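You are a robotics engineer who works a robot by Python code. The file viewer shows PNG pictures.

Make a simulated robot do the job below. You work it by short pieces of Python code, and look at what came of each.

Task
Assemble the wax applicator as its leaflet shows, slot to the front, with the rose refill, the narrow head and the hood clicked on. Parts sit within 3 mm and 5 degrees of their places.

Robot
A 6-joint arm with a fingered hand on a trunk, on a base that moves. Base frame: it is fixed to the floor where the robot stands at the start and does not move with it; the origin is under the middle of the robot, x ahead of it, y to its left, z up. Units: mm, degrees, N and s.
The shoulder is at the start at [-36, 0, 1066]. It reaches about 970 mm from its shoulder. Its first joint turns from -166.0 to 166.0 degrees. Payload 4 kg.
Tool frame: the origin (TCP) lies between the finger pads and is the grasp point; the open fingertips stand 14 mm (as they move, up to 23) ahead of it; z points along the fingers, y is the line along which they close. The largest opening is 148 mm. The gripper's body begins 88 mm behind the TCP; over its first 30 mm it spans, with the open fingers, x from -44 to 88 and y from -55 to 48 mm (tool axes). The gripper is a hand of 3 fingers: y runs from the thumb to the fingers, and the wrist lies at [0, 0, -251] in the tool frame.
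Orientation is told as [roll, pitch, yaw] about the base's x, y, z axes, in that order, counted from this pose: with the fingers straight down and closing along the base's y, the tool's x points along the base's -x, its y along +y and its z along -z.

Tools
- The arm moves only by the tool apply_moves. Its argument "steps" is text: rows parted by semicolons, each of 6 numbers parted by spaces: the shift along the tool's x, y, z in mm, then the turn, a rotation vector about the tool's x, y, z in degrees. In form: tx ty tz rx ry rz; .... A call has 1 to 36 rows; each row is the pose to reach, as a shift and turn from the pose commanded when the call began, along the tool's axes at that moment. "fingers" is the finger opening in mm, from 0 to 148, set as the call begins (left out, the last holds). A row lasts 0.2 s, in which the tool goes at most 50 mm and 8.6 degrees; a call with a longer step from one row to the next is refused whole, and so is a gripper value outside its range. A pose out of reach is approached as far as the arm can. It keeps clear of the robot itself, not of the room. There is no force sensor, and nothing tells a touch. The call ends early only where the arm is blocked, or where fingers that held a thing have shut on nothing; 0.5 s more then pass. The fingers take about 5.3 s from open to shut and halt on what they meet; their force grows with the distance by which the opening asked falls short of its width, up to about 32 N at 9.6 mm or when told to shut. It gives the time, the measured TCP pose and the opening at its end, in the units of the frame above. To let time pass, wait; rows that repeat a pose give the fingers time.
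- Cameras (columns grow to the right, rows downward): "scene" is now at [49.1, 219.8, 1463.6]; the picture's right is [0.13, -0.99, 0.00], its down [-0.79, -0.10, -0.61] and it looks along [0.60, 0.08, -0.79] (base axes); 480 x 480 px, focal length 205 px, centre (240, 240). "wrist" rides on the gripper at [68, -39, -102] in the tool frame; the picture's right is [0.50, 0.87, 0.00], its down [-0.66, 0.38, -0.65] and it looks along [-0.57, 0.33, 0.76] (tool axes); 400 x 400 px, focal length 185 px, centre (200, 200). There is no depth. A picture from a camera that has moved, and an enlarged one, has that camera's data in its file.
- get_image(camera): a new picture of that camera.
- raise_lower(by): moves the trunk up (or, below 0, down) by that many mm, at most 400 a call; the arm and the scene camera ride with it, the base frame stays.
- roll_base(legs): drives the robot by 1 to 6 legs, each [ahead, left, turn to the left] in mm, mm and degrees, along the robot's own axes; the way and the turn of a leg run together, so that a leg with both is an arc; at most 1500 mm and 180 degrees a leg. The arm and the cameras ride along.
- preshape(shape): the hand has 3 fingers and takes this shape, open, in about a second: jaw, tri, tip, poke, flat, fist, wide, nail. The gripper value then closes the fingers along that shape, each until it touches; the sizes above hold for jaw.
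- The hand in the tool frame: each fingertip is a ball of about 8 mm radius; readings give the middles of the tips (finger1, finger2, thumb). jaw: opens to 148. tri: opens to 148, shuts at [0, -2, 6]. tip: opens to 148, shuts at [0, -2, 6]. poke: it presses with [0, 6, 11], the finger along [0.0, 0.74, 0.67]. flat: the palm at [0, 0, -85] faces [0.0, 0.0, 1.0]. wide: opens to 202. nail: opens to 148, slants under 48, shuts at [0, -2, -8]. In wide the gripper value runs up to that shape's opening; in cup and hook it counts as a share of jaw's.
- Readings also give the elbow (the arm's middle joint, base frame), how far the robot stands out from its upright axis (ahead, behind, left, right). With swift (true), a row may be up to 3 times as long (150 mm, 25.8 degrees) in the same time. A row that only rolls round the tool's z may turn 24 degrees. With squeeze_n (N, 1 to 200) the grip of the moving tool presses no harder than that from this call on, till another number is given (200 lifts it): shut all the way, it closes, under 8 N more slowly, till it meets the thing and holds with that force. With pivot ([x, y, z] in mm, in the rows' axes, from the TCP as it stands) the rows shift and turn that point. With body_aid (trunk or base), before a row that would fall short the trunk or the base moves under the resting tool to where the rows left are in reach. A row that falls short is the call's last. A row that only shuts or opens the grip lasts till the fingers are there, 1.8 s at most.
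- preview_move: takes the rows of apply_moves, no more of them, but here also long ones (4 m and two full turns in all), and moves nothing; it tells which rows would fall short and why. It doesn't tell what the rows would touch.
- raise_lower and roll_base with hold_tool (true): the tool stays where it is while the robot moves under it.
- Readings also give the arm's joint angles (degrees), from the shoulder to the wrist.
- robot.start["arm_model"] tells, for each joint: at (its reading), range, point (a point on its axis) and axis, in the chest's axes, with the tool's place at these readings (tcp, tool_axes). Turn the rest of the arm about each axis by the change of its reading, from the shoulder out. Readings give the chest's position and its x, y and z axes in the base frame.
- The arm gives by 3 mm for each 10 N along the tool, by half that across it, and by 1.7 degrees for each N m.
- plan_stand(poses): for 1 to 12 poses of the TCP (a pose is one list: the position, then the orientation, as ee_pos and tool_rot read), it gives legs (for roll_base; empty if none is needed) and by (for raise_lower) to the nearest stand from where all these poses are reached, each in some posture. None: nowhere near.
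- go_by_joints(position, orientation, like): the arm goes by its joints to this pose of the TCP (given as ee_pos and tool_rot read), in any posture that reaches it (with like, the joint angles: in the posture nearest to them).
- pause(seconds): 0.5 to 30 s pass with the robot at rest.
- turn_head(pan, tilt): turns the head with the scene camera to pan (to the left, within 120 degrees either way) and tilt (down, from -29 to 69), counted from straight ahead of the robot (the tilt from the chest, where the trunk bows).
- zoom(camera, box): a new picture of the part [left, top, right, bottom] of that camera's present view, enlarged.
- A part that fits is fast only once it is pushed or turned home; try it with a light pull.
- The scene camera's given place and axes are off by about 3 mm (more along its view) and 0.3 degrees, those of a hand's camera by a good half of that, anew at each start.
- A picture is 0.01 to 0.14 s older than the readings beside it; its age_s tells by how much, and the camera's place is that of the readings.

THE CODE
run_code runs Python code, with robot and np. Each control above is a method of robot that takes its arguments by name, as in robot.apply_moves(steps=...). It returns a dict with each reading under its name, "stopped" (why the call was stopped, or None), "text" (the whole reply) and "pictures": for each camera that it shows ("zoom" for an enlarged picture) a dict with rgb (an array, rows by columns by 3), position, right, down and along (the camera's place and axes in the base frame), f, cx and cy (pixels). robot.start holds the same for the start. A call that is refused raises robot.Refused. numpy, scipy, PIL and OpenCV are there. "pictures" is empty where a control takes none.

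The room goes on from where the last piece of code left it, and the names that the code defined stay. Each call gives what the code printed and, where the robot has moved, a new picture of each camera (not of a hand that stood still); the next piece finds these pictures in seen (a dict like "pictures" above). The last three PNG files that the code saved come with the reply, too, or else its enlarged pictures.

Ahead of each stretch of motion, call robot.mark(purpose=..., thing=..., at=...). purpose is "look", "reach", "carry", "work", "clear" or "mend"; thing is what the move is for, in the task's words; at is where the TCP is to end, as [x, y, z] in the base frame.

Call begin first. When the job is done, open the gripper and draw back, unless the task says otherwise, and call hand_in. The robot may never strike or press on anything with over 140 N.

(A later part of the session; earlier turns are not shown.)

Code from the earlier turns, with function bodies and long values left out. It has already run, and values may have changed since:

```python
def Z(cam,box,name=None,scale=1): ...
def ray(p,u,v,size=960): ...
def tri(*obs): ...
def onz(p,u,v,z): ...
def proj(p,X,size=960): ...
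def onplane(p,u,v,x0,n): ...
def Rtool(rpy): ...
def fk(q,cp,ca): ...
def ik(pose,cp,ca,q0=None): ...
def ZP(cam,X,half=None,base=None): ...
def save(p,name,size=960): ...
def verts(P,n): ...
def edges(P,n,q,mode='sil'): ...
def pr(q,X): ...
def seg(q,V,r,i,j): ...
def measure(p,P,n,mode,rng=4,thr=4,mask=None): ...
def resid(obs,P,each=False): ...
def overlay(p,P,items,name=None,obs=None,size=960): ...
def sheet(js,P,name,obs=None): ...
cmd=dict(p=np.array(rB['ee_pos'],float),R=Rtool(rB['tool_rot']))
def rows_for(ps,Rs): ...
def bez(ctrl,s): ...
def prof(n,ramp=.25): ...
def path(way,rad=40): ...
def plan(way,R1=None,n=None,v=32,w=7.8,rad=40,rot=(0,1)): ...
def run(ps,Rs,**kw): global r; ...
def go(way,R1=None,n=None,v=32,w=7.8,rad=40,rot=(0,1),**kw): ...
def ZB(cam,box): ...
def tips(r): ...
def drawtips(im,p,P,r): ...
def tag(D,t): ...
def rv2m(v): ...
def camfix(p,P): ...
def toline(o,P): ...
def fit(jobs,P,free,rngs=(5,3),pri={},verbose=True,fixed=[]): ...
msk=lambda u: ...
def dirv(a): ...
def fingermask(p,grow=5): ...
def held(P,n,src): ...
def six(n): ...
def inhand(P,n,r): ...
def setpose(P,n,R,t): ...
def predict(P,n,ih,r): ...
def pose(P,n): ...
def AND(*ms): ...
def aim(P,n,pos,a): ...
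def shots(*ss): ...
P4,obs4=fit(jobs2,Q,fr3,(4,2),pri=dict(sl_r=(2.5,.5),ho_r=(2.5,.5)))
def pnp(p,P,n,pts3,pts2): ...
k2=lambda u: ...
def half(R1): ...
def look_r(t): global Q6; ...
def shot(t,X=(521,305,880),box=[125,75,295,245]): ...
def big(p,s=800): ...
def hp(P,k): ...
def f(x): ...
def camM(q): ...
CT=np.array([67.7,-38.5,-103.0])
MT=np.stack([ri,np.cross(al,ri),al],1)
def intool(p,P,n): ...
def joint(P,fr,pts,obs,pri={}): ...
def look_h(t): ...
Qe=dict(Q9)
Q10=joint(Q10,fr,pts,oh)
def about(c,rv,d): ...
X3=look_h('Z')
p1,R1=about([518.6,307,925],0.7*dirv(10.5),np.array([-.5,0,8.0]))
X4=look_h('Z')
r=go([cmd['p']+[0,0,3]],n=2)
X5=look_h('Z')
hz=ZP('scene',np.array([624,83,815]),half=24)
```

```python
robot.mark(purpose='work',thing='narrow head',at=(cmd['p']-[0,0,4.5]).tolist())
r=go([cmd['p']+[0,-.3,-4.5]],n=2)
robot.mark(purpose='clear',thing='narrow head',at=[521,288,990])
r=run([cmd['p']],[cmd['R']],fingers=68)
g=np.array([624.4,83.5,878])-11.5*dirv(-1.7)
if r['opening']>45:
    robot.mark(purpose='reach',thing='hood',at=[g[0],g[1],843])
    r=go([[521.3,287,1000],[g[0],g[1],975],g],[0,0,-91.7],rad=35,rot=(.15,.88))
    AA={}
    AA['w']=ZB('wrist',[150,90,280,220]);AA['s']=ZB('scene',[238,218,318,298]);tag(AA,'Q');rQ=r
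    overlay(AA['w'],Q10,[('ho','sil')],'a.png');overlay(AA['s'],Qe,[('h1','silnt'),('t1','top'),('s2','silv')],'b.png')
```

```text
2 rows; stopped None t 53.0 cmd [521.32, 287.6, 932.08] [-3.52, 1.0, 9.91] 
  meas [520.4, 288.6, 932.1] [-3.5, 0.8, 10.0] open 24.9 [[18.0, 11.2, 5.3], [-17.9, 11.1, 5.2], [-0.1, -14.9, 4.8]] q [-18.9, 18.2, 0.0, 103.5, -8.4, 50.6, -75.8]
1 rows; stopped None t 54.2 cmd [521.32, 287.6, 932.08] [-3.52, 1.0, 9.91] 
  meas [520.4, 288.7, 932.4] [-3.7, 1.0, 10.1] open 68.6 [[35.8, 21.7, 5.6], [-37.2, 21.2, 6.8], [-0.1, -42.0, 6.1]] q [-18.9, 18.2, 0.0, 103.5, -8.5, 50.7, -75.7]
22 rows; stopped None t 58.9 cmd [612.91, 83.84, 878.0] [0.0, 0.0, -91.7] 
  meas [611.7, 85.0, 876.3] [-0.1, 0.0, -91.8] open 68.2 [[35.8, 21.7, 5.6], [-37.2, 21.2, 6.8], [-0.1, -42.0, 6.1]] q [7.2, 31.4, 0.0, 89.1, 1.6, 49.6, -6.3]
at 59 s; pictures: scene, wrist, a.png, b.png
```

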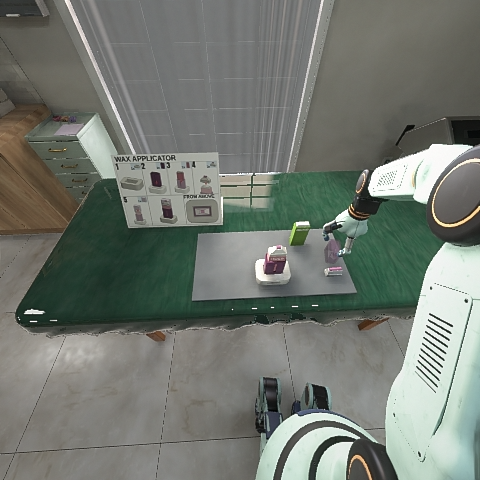

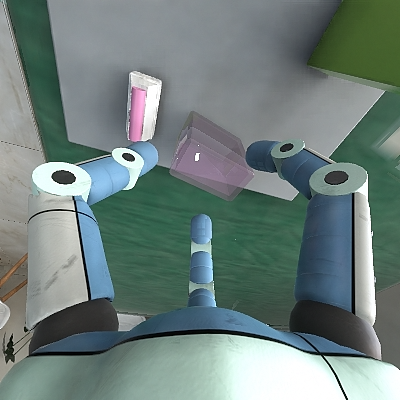

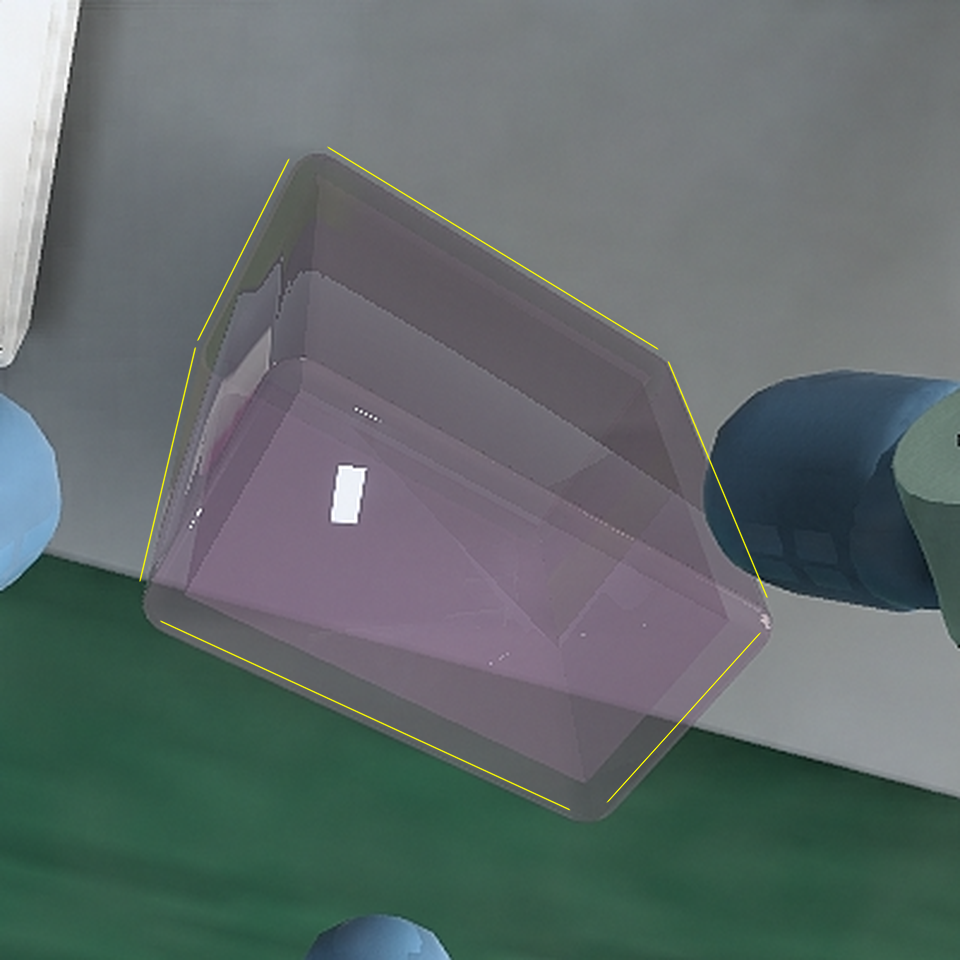

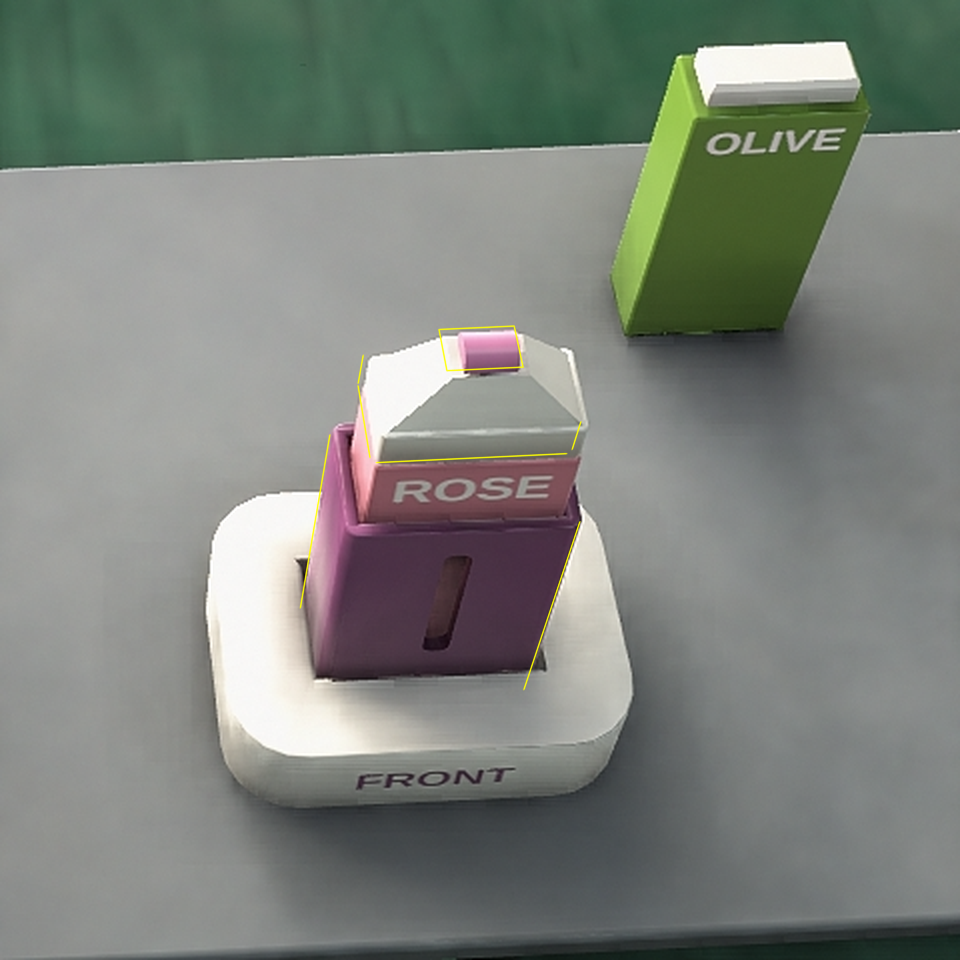

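```python
Q=dict(Q10);Q.update(ho_x=625.2,ho_y=82.7)
jh=[(AA['w'],'ho','sil',fingermask(AA['w'],3))]
Qh,o=fit(jh,Q,['ho_x','ho_y','ho_a'],(5,3))
oo=[x for x in obs4 if x[1]=='ho']
Q11,o=fit([],Q,['ho_x','ho_y','ho_a','ho_L','ho_T','ho_H','ho_r']+shots('Qw'),(3,),fixed=o+oo,pri=dict(ho_r=(3,.5)))
R,t=intool(AA['w'],Q11,'ho');print('in tool',t,np.degrees(np.arctan2(R[1,0],R[0,0])))
AA['s2']=ZB('scene',[256,234,296,274]);AA['s2']['shot']='Qs'
save(AA['s2'],'b.png')
g=cmd['p']+cmd['R']@[t[0],t[1]-11.5,t[2]-64]
print(g)
assert abs(t[0])<4 and abs(t[1]-11.5)<4
robot.mark(purpose='reach',thing='hood',at=g.tolist())
r=go([g],[0,0,-91.6],v=13)
r=run([cmd['p']],[cmd['R']],fingers=0,squeeze_n=15)
AB={'w':ZB('wrist',[145,95,285,235])};tag(AB,'R')
Q=held(Q11,'o1','ho')
Q,o=fit([(AB['w'],'o1','sil',fingermask(AB['w'],3))],Q,six('o1'),(8,4,3))
overlay(AB['w'],Q,[('o1','sil')],'a.png',o)
```

```text
n 12 med 0.34 n>1px 2
ho_x=625.76±0.05, ho_y=82.42±0.06, ho_a=-2.16±0.19
n 72 med 0.18 n>1px 2
ho_x=624.21±0.04, ho_y=83.57±0.03, ho_a=-1.81±0.09, ho_L=64.60±0.09, ho_T=37.17±0.10, ho_H=74.59±0.11, ho_r=4.08±0.16
in tool [-2.3 12.9 99.1] 90.0495646189758
[614.2  81.5 842.9]
4 rows; stopped None t 60.1 cmd [614.24, 81.45, 842.92] [0.0, 0.0, -91.6] 
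  meas [614.0, 82.1, 842.3] [-0.1, 0.0, -91.8] open 68.2 [[35.8, 21.7, 5.6], [-37.2, 21.2, 6.8], [-0.1, -42.0, 6.1]] q [7.4, 34.8, 0.0, 89.4, 1.8, 46.0, -6.7]
1 rows; stopped None t 62.1 cmd [614.24, 81.45, 842.92] [0.0, 0.0, -91.6] 
  meas [614.0, 82.2, 842.4] [-0.1, 0.0, -91.8] open 42.2 [[24.2, 14.3, 5.7], [-23.0, 13.3, 5.3], [-0.9, -27.9, 5.0]] q [7.4, 34.8, 0.0, 89.4, 1.8, 46.0, -6.7]
n 12 med 0.21 n>1px 1
o1_x=626.17±0.07, o1_y=82.15±0.09, o1_z=781.06±0.10, o1_a=-2.12±0.17, o1_rx=-0.20±0.11, o1_ry=-0.33±0.09
at 62 s; pictures: scene, wrist, b.png, a.png
```

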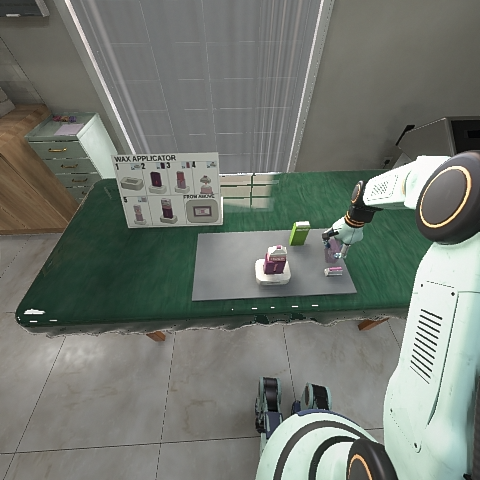

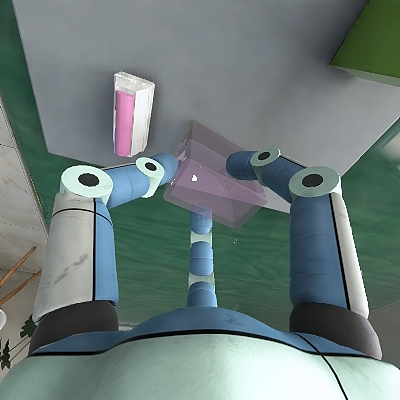

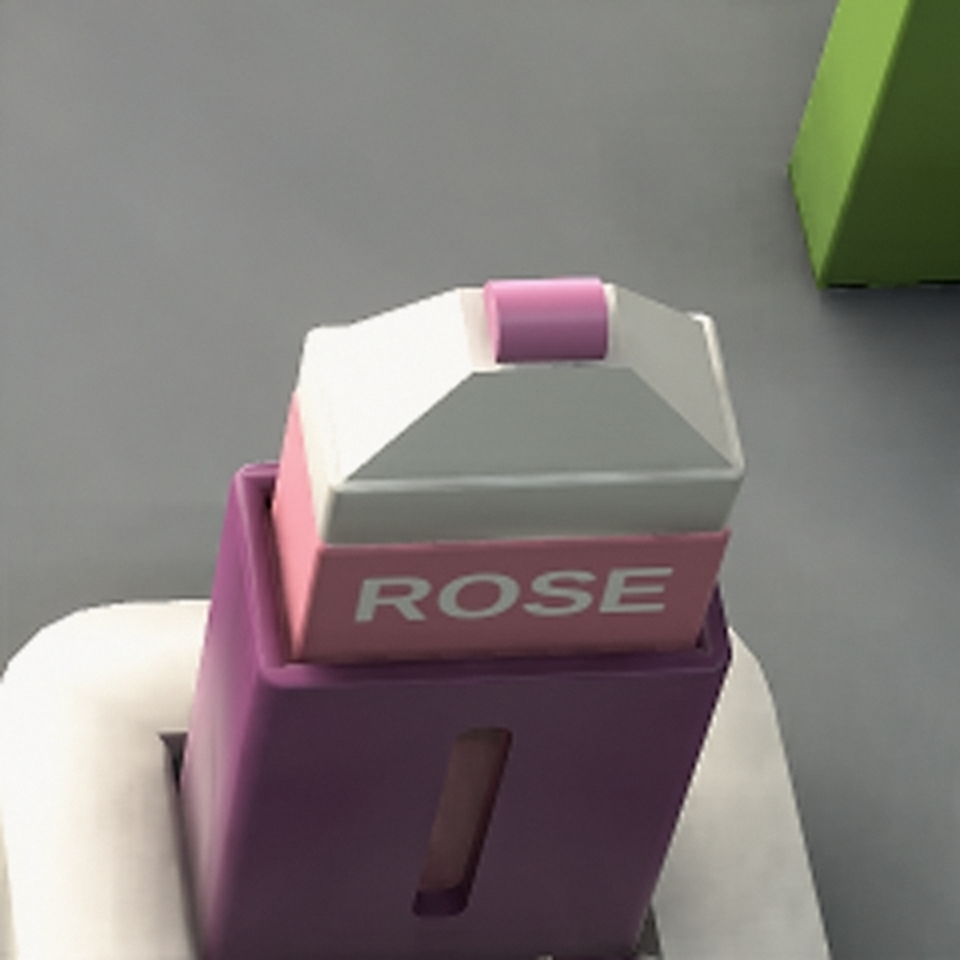

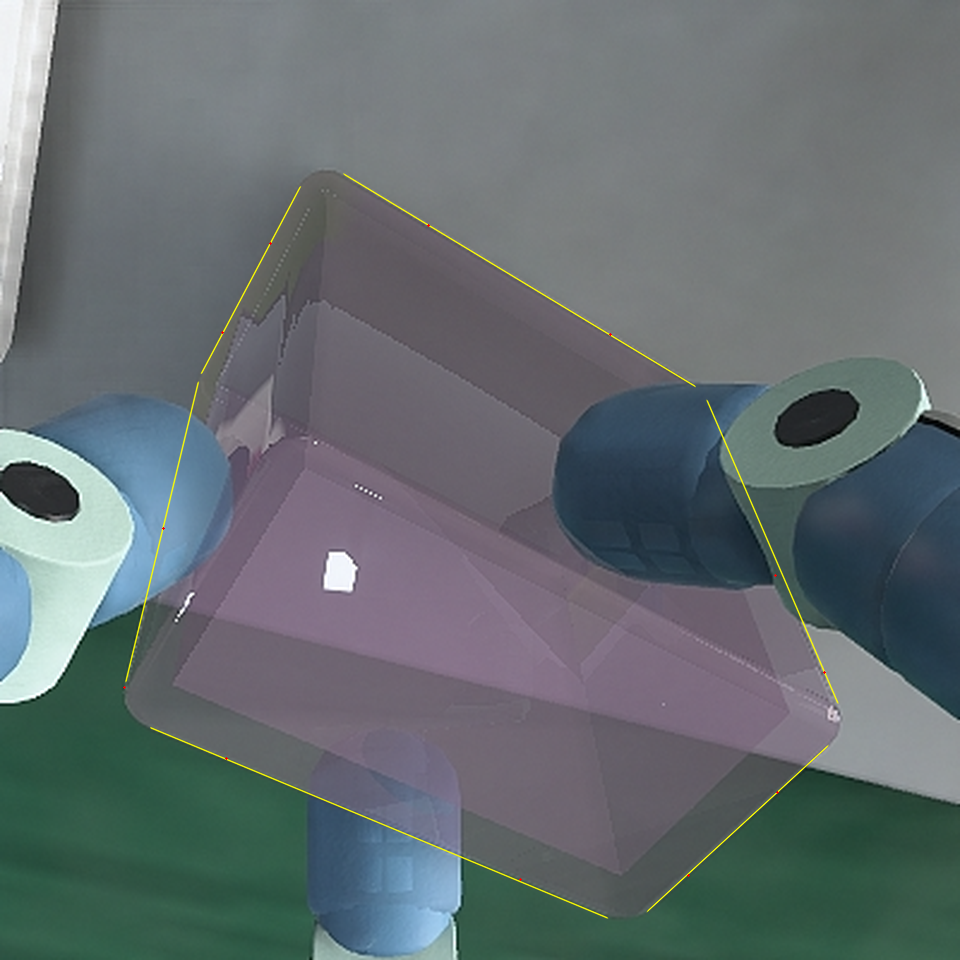

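```python
Q.update(h1_x=519,h1_y=304.5,h1_z=918.6,h1_a=100.7,h1_rx=0.5,h1_ry=0)
HS=[(AA['s2'],'h1',hp(Q,k),u) for k,u in [(('b',1,1),(343,480)),(('b',-1,1),(733,465)),(('t',1,1),(474,372)),(('t',-1,1),(627,367)),(('t',1,-1),(458,290)),(('t',-1,-1),(613,285))]]
Q=joint(Q,['h1_x','h1_y','h1_a'],HS,[])
ih=inhand(Q,'o1',r)
p1,R1=aim(Q,'o1',[Q['h1_x'],Q['h1_y'],948],100.6);print(p1)
robot.mark(purpose='carry',thing='hood',at=[p1[0],p1[1],956])
p0=cmd['p'].copy()
r=go([[p0[0],p0[1],p1[2]+35],p1+[0,0,48],p1],R1,rad=70,rot=(.17,.88))
AC={'w':ZB('wrist',[145,95,285,235]),'w2':ZB('wrist',[168,90,248,170]),'s':ZP('scene',np.array([519,305,950])),'s2':ZB('scene',[256,225,302,271])};tag(AC,'S');rS=r
Q=predict(Q,'o1',ih,r)
Q12,o=fit([(AC['w'],'o1','sil',fingermask(AC['w'],3))],Q,six('o1'),(7,4,3))
overlay(AC['w'],Q12,[('o1','sil'),('b1','top'),('t1','top')],'a.png',o);save(AC['w2'],'b.png');overlay(AC['s2'],Q12,[('o1','sil')],'c.png')
```

```text
{'h1_x': 517.91, 'h1_y': 304.98, 'h1_a': 100.21}
[ 0.3  0.7 -1.2  1.5  0.6 -0.2  0.2 -0.4  1.  -0.6 -1.3 -0.6]
[ 520.9  292.7 1009.9]
24 rows; stopped None t 67.2 cmd [520.91, 292.75, 1009.93] [-0.34, 0.19, 11.12] 
  meas [520.9, 293.4, 1008.4] [-0.3, 0.0, 11.1] open 41.7 [[24.2, 14.3, 5.7], [-23.6, 13.5, 5.7], [-0.3, -26.5, 5.1]] q [-18.4, 11.8, 0.0, 99.2, -3.9, 59.7, -80.9]
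n 12 med 0.14 n>1px 0
o1_x=518.09±0.08, o1_y=305.68±0.08, o1_z=947.63±0.10, o1_a=101.21±0.16, o1_rx=-0.53±0.10, o1_ry=0.16±0.12
at 67 s; pictures: scene, wrist, a.png, b.png, c.png
```

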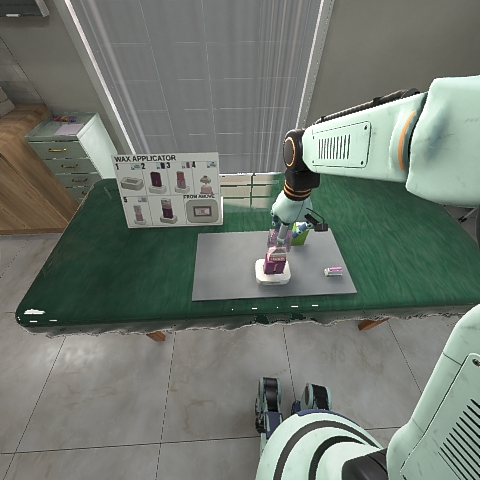

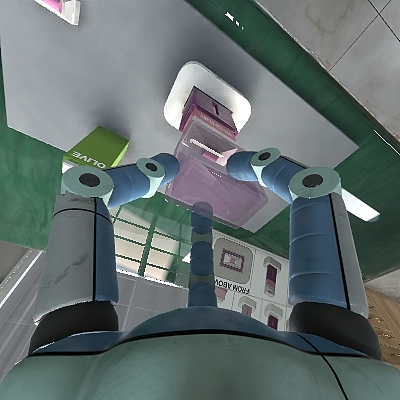

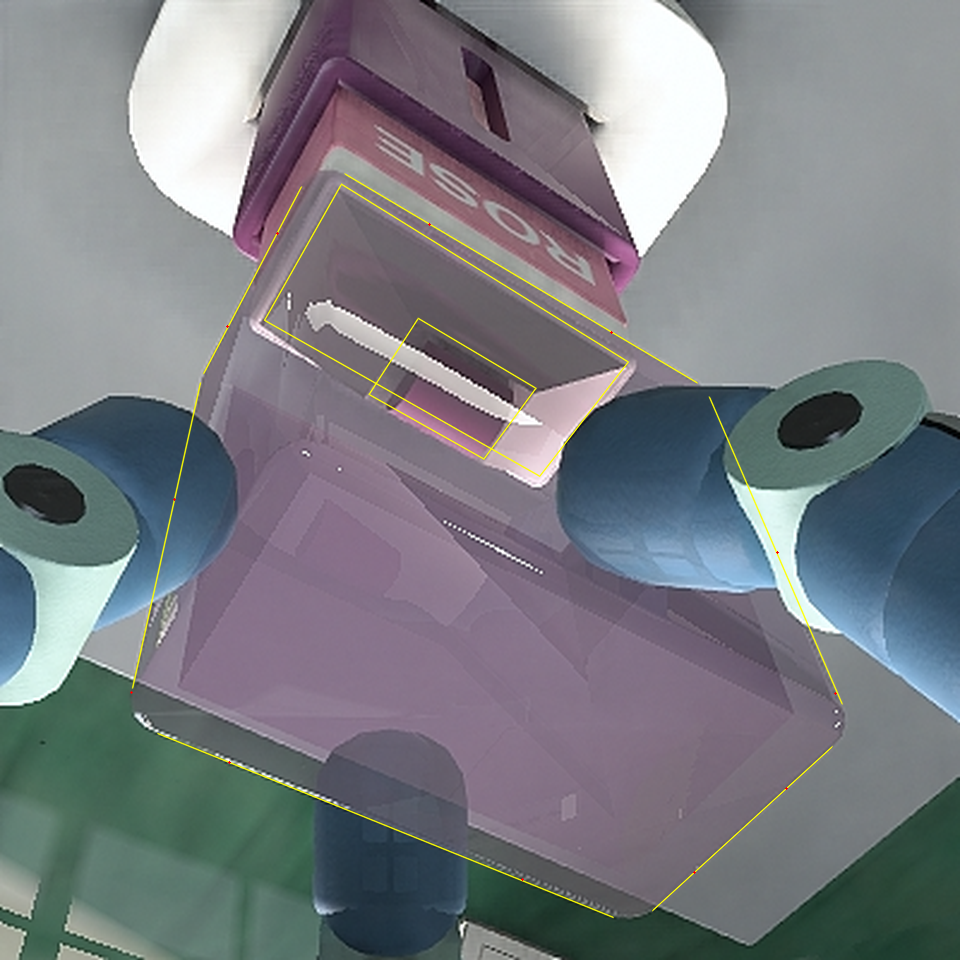

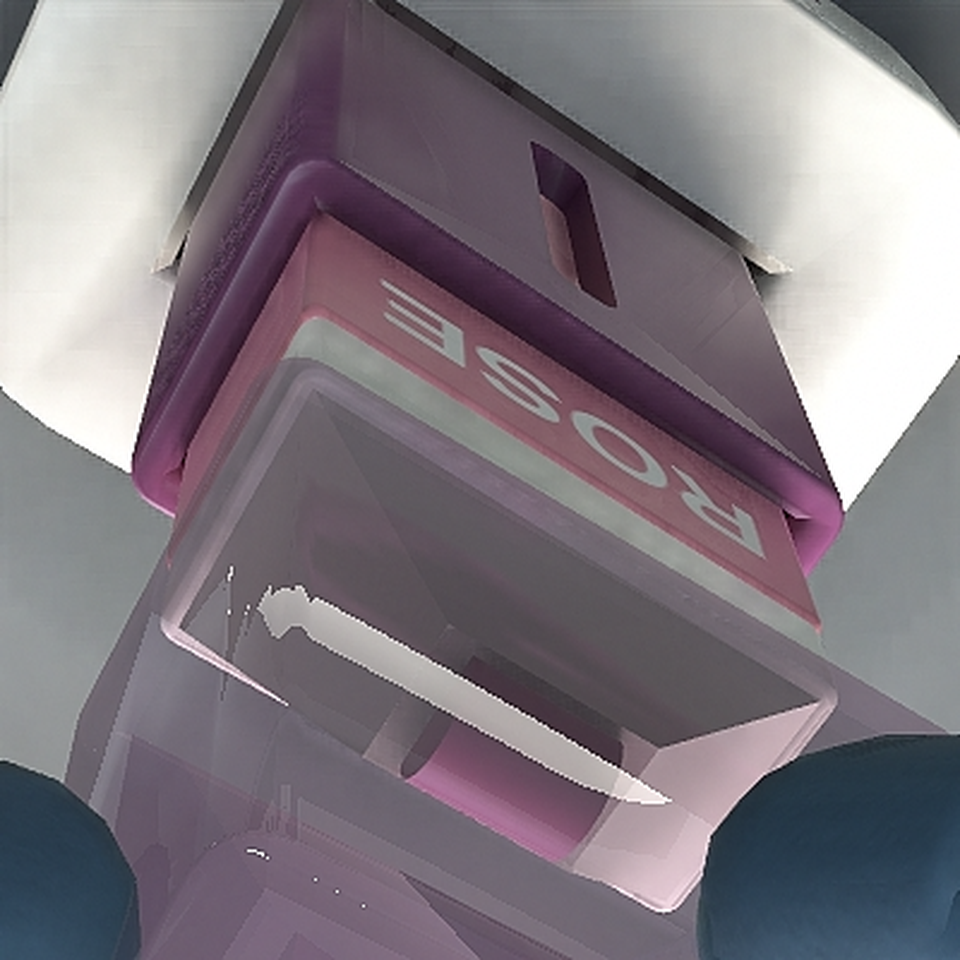

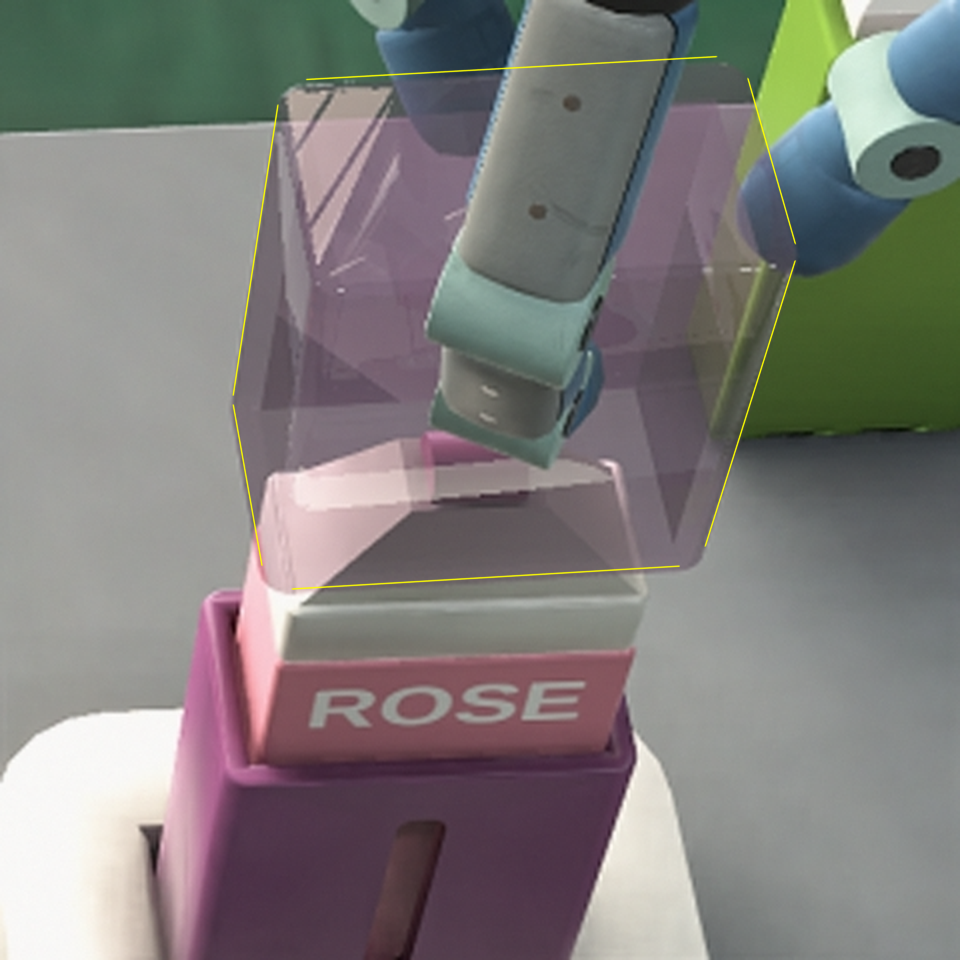

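```python
pts=HS+[(AC['w2'],'h1',hp(Q,k),u) for k,u in [(('b',-1,1),(316,389)),(('b',-1,-1),(181,631)),(('b',1,1),(819,703)),(('t',-1,1),(451,625)),(('t',1,1),(659,748)),(('t',-1,-1),(363,757))]]
_,os_=fit([(AC['s'],'o1','sil')],Q12,['o1_x','o1_y'],(3,2),verbose=False)
Q13=joint(Q12,six('o1')+['h1_x','h1_y','h1_z','h1_a','h1_rx']+shots('Sw'),pts,o+os_)
q=camfix(AC['w2'],Q13);cs=np.array([onz(q,*u,894.5) for u in [(316,200),(808,520),(167,477)]]);mouth=(cs[1]+cs[2])/2;print(mouth,np.degrees(np.arctan2(*(cs[1]-cs[0])[1::-1])))
```

```text
{'o1_x': 517.23, 'o1_y': 305.85, 'o1_z': 947.5, 'o1_a': 101.32, 'o1_rx': -0.44, 'o1_ry': 0.3, 'h1_x': 517.62, 'h1_y': 305.0, 'h1_z': 919.1, 'h1_a': 100.14, 'h1_rx': 0.43, 'Sw_tx': 0.38, 'Sw_ty': -0.33, 'Sw_tz': -0.19, 'Sw_rx': 0.06, 'Sw_ry': 0.08, 'Sw_rz': 0.03}
[ 0.3  0.5 -1.1  1.3  0.6 -0.5  0.2 -0.6  1.  -0.8 -1.2 -0.9  0.2  0.4  0.3 -1.5 -0.1 -0.9  0.   0.2 -0.9 -0.1  1.   0.7 -0.1 -0.3 -1.   0.1 -0.3 -0.9  0.2
  0.1  0.2  0.4 -0.9  1.3 -1.5 -0.5  0.6 -0.7 -0.3 -0.6  0.1  0.3  0.2 -0.   0.5  0.5  0.5 -0.5 -0.3  0.5  0.7  0.2]
[517.9 305.5 894.5] 100.12601825931361
at 67 s; pictures: none, as the robot has not moved
```

```python
p1,R1=aim(Q13,'o1',[517.8,305.0,939],100.25);print(p1)
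ih=inhand(Q12,'o1',r);_,t0_=intool(AC['w'],Q12,'o1')
robot.mark(purpose='carry',thing='hood',at=(p1-[0,0,44]).tolist())
r=run([(cmd['p']*.6+p1*.4),p1]+[p1-[0,0,d] for d in (4,8,12,16)],[half(R1)]+[R1]*5)
def fromtool(p,P,n,Rt_,tt_):
    q=camfix(p,P);Mq=camM(q)
    Mt=MT@rv2m([P['w_rx'],P['w_ry'],P['w_rz']]);ct=CT+MT@[P['w_tx'],P['w_ty'],P['w_tz']]+[0,0,1.9]
    return setpose(P,n,Mq@Mt.T@Rt_,q['position']+Mq@Mt.T@(tt_-ct))
IT=intool(AC['w'],Q12,'o1')
def look_o():
    global IT
    X={'w':ZB('wrist',[145,95,285,235]),'w2':ZB('wrist',[162,85,252,175]),'s':ZB('scene',[254,230,300,276])};tag(X,'T')
    Qo=fromtool(X['w'],Q12,'o1',*IT)
    try:
        Qo,o=fit([(X['w'],'o1','sil',fingermask(X['w'],3))],Qo,six('o1'),(5,3));IT=intool(X['w'],Qo,'o1');X['ok']=len(o)>=4
    except Exception as e: print('fit failed',e);X['ok']=False
    print('in tool',IT[1],'scene cam',X['s']['position'])
    overlay(X['w'],Qo,[('o1','sil')],'a.png');save(X['w2'],'b.png');save(X['s'],'c.png')
    return X,Qo
X,Qo=look_o()
if X['ok'] and np.linalg.norm(IT[1]-t0_)<1.5 and X['s']['position'][0]>138.15:
    r=go([cmd['p']+[0.1,.3,-27]],v=9)
    X,Qo=look_o()
```

```text
[ 520.9  291.4 1001.4]
6 rows; stopped None t 68.8 cmd [520.92, 291.37, 985.35] [0.04, -0.19, 10.05] 
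  meas [520.1, 292.8, 985.4] [0.2, -0.5, 10.1] open 41.7 [[24.2, 14.3, 5.7], [-23.6, 13.5, 5.7], [-0.3, -26.5, 5.1]] q [-17.8, 12.9, 0.0, 101.9, -3.5, 55.3, -80.5]
n 12 med 0.12 n>1px 1
o1_x=520.18±0.09, o1_y=305.03±0.08, o1_z=923.46±0.12, o1_a=99.78±0.19, o1_rx=0.19±0.10, o1_ry=-1.71±0.11
in tool [-1.3 12.1 63.6] scene cam [ 138.4  372.5 1463.6]
at 69 s; pictures: scene, wrist, a.png, b.png, c.png
```

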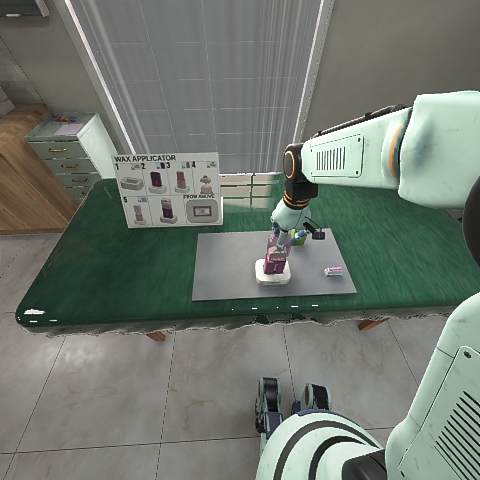

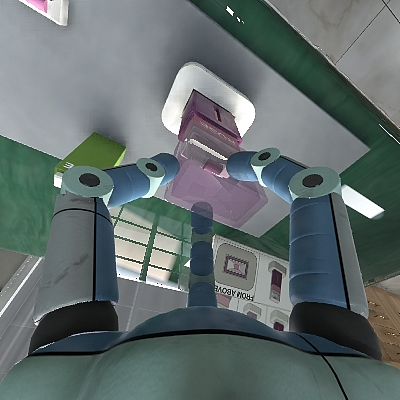

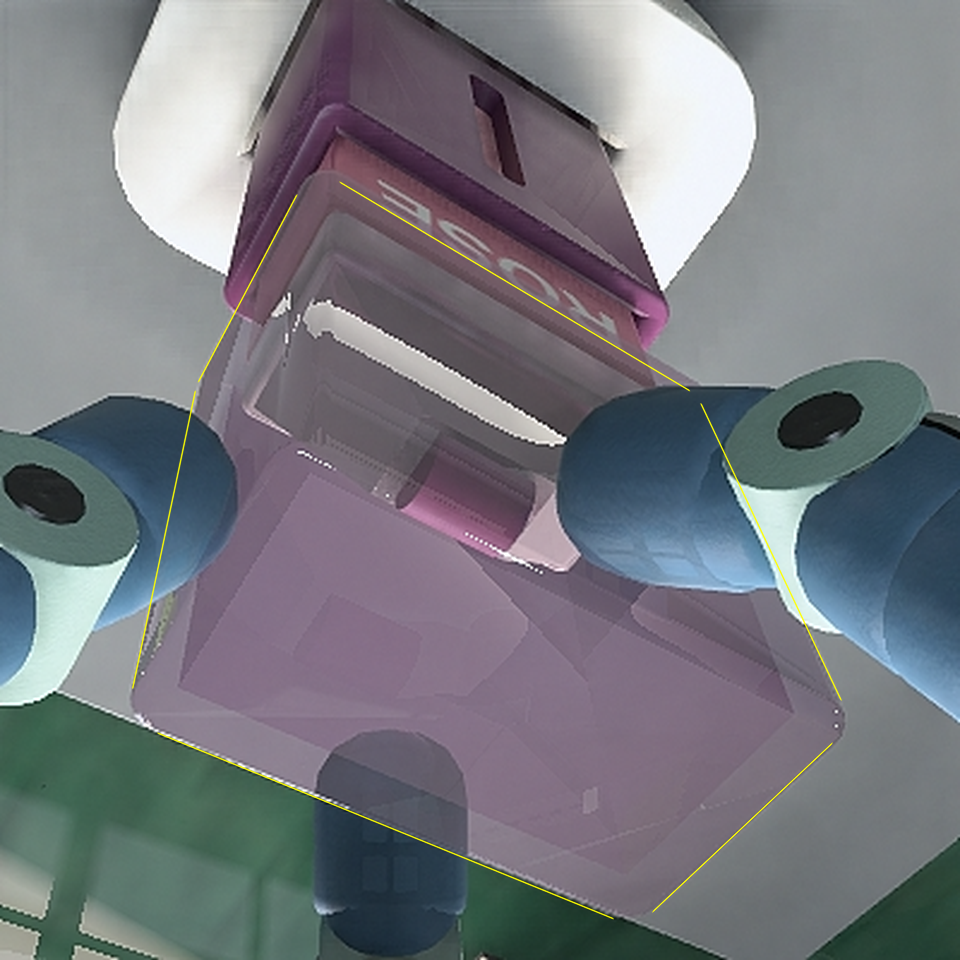

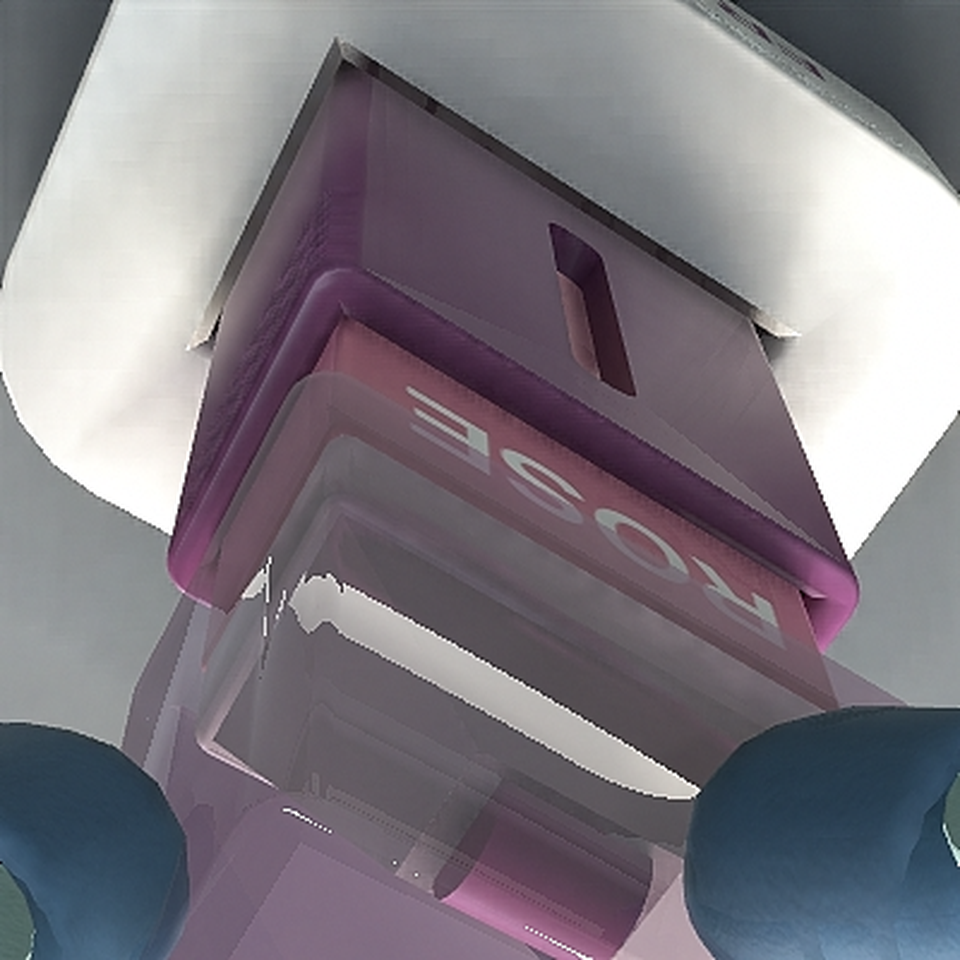

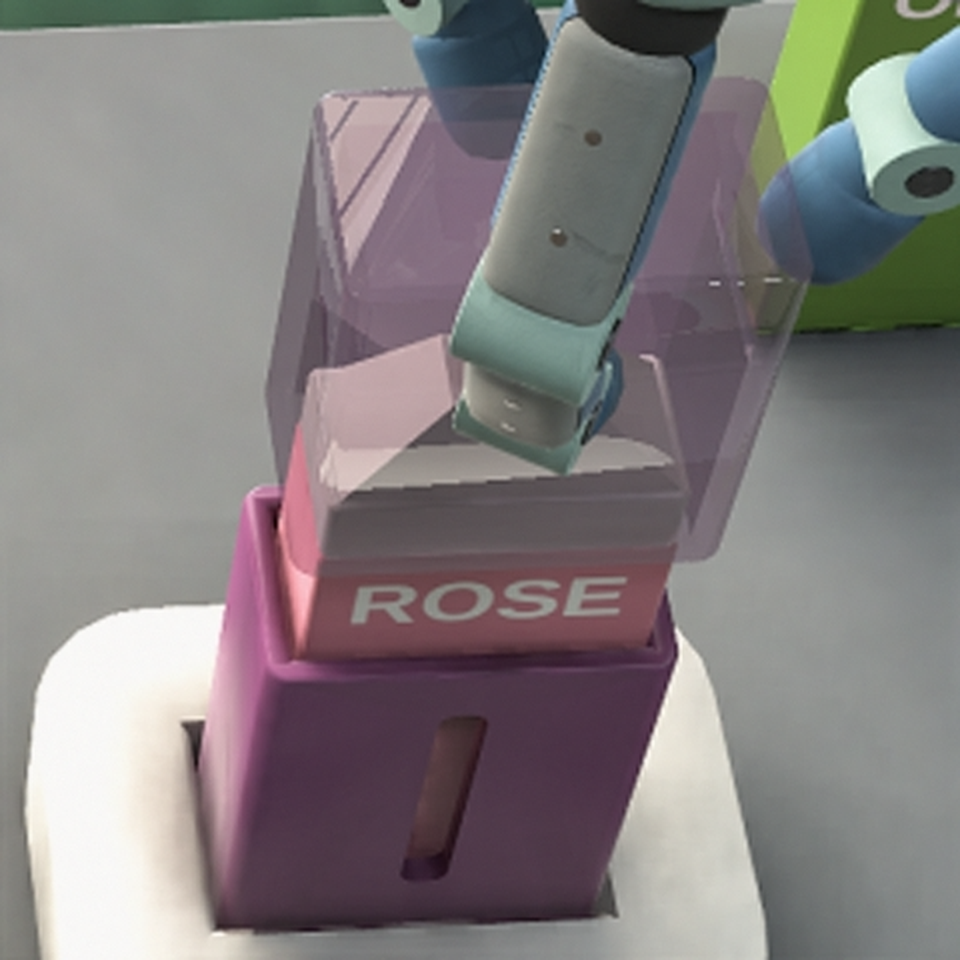

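```python
def look_o():
    X={'w':ZB('wrist',[145,95,285,235]),'w2':ZB('wrist',[162,85,252,175]),'s':ZB('scene',[252,230,302,280])};tag(X,'T')
    print('scene cam',X['s']['position'])
    overlay(X['w'],fromtool(X['w'],Q12,'o1',*intool(AC['w'],Q12,'o1')),[('o1','sil')],'a.png');save(X['w2'],'b.png');save(X['s'],'c.png')
    return X
r=go([cmd['p']+[0.2,.3,-28.5]],v=9,fingers=0,squeeze_n=28)
Y1=look_o()
```

```text
5 rows; stopped None t 70.1 cmd [521.12, 291.67, 956.85] [0.04, -0.19, 10.05] 
  meas [520.1, 292.5, 954.7] [0.2, -0.5, 10.1] open 41.1 [[24.2, 14.3, 5.7], [-21.8, 14.3, 4.9], [0.1, -24.6, 4.2]] q [-17.7, 15.2, 0.0, 103.8, -3.7, 51.2, -80.3]
scene cam [ 138.4  372.4 1463.6]
at 70 s; pictures: scene, wrist, a.png, b.png, c.png
```

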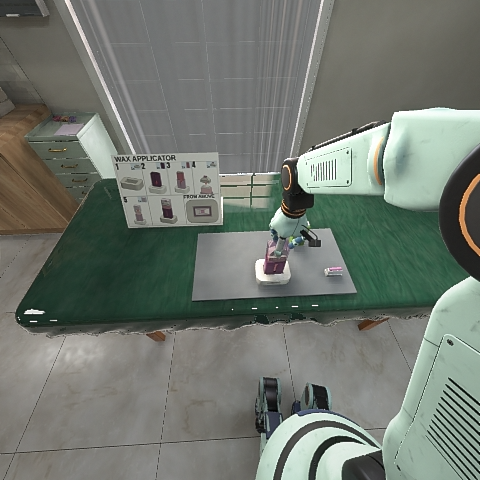

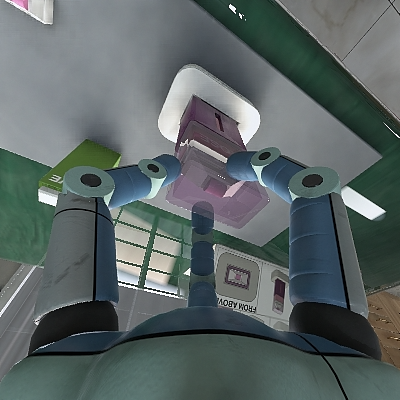

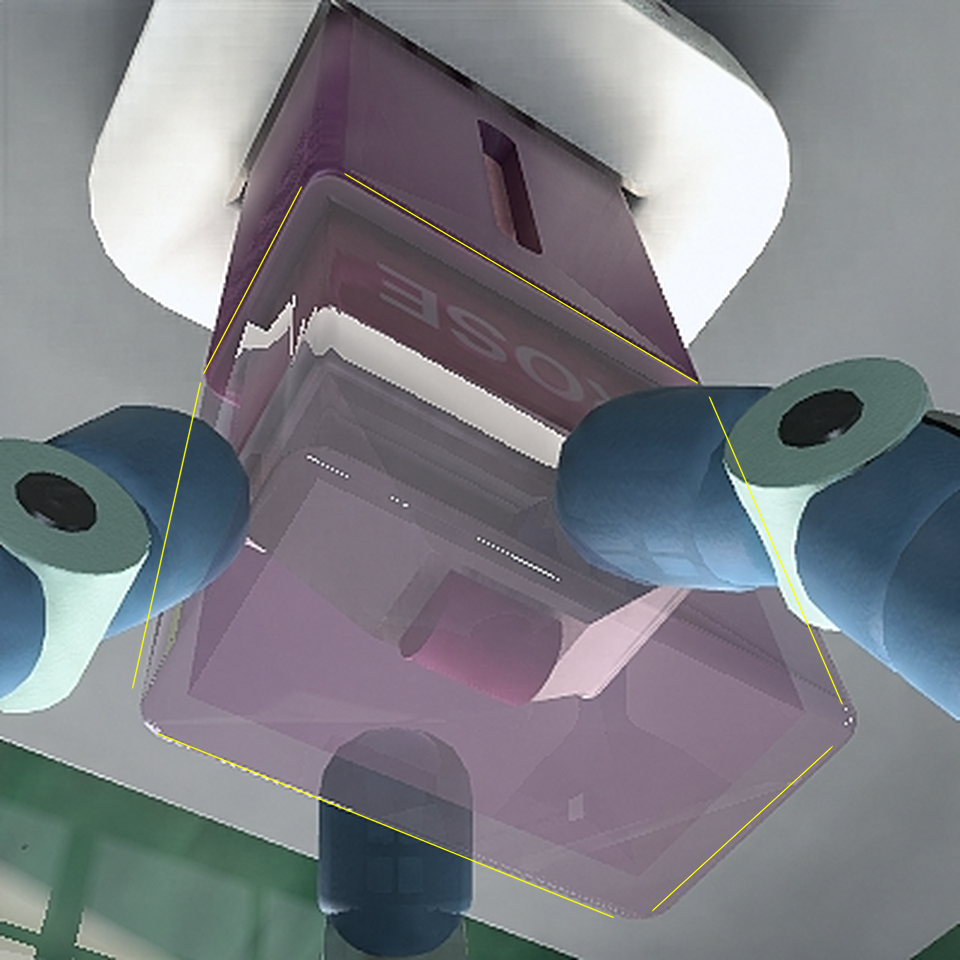

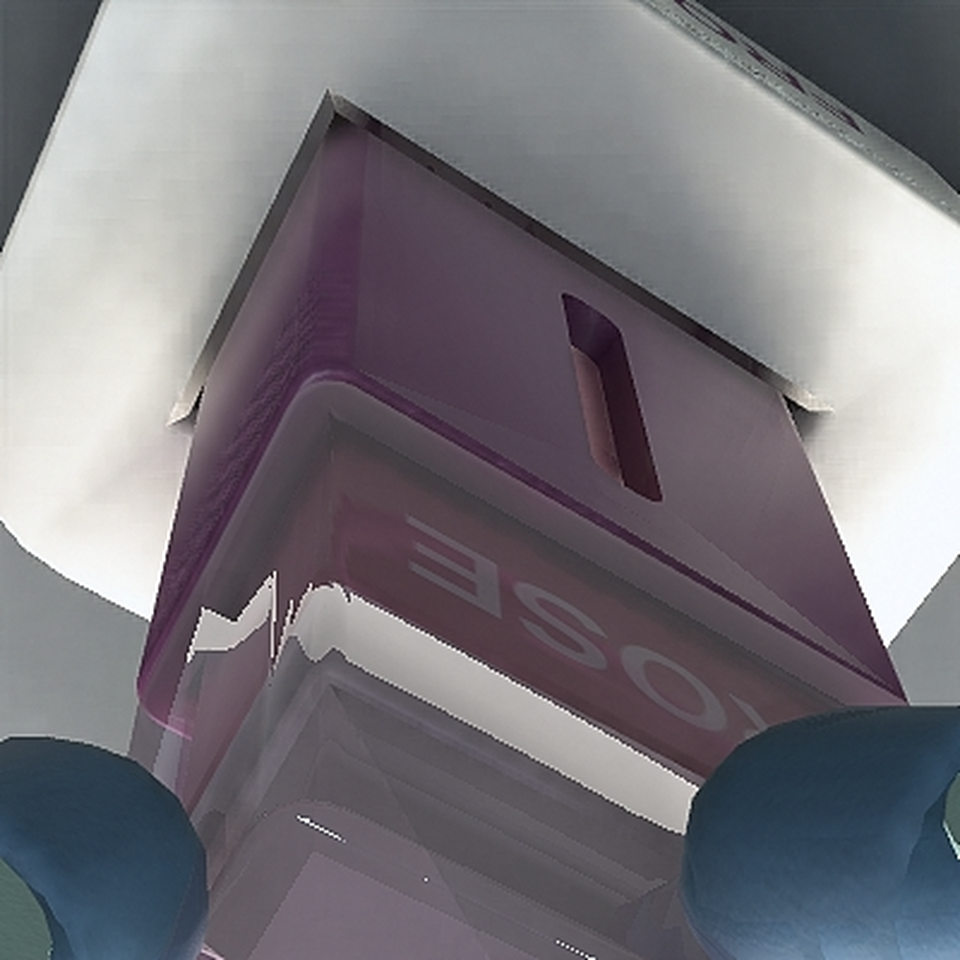

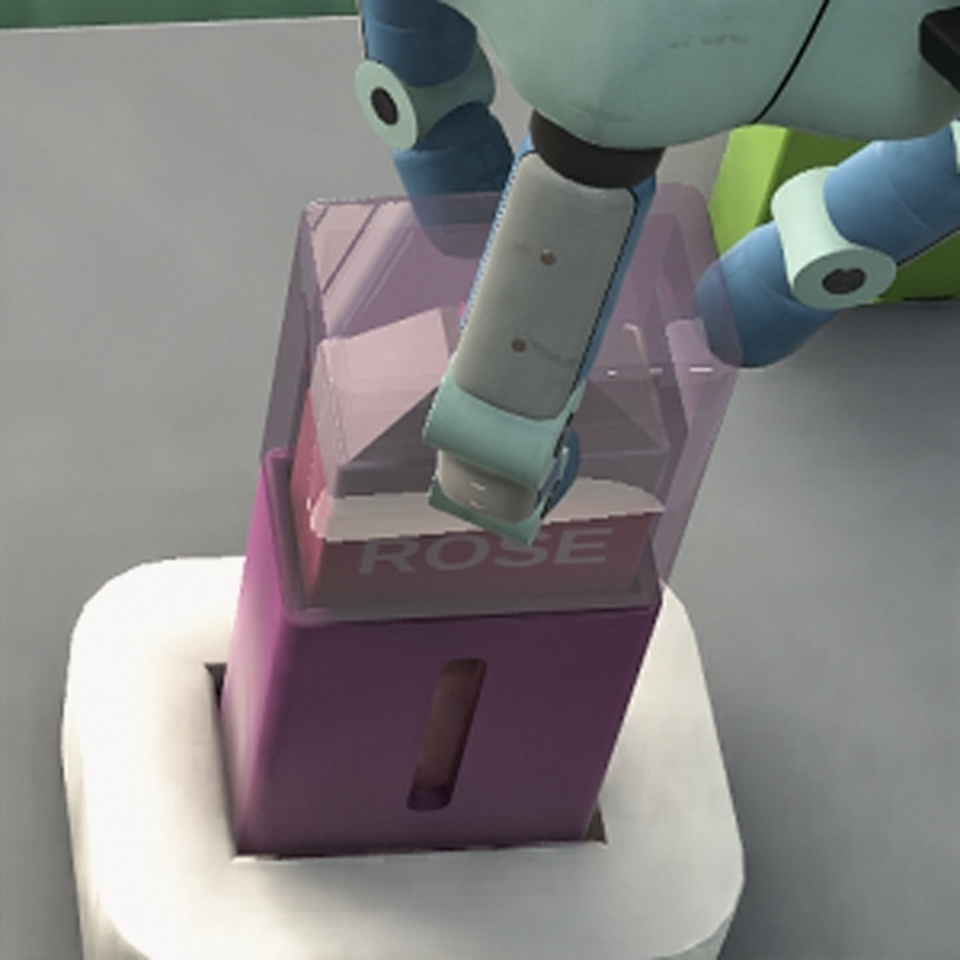

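```python
robot.mark(purpose='work',thing='hood',at=(cmd['p']-[0,0,9]).tolist())
r=go([cmd['p']+[0.4,0,-9]],n=4)
Y2=look_o()
```

```text
4 rows; stopped None t 71.0 cmd [521.52, 291.67, 947.85] [0.04, -0.19, 10.05] 
  meas [521.0, 292.2, 952.7] [0.3, -0.7, 10.3] open 41.9 [[22.8, 14.1, 3.5], [-23.1, 13.8, 4.6], [0.1, -24.6, 4.2]] q [-17.6, 15.5, 0.0, 103.9, -3.7, 50.6, -80.5]
scene cam [ 137.7  372.  1463.8]
at 71 s; pictures: scene, wrist, a.png, b.png, c.png
```

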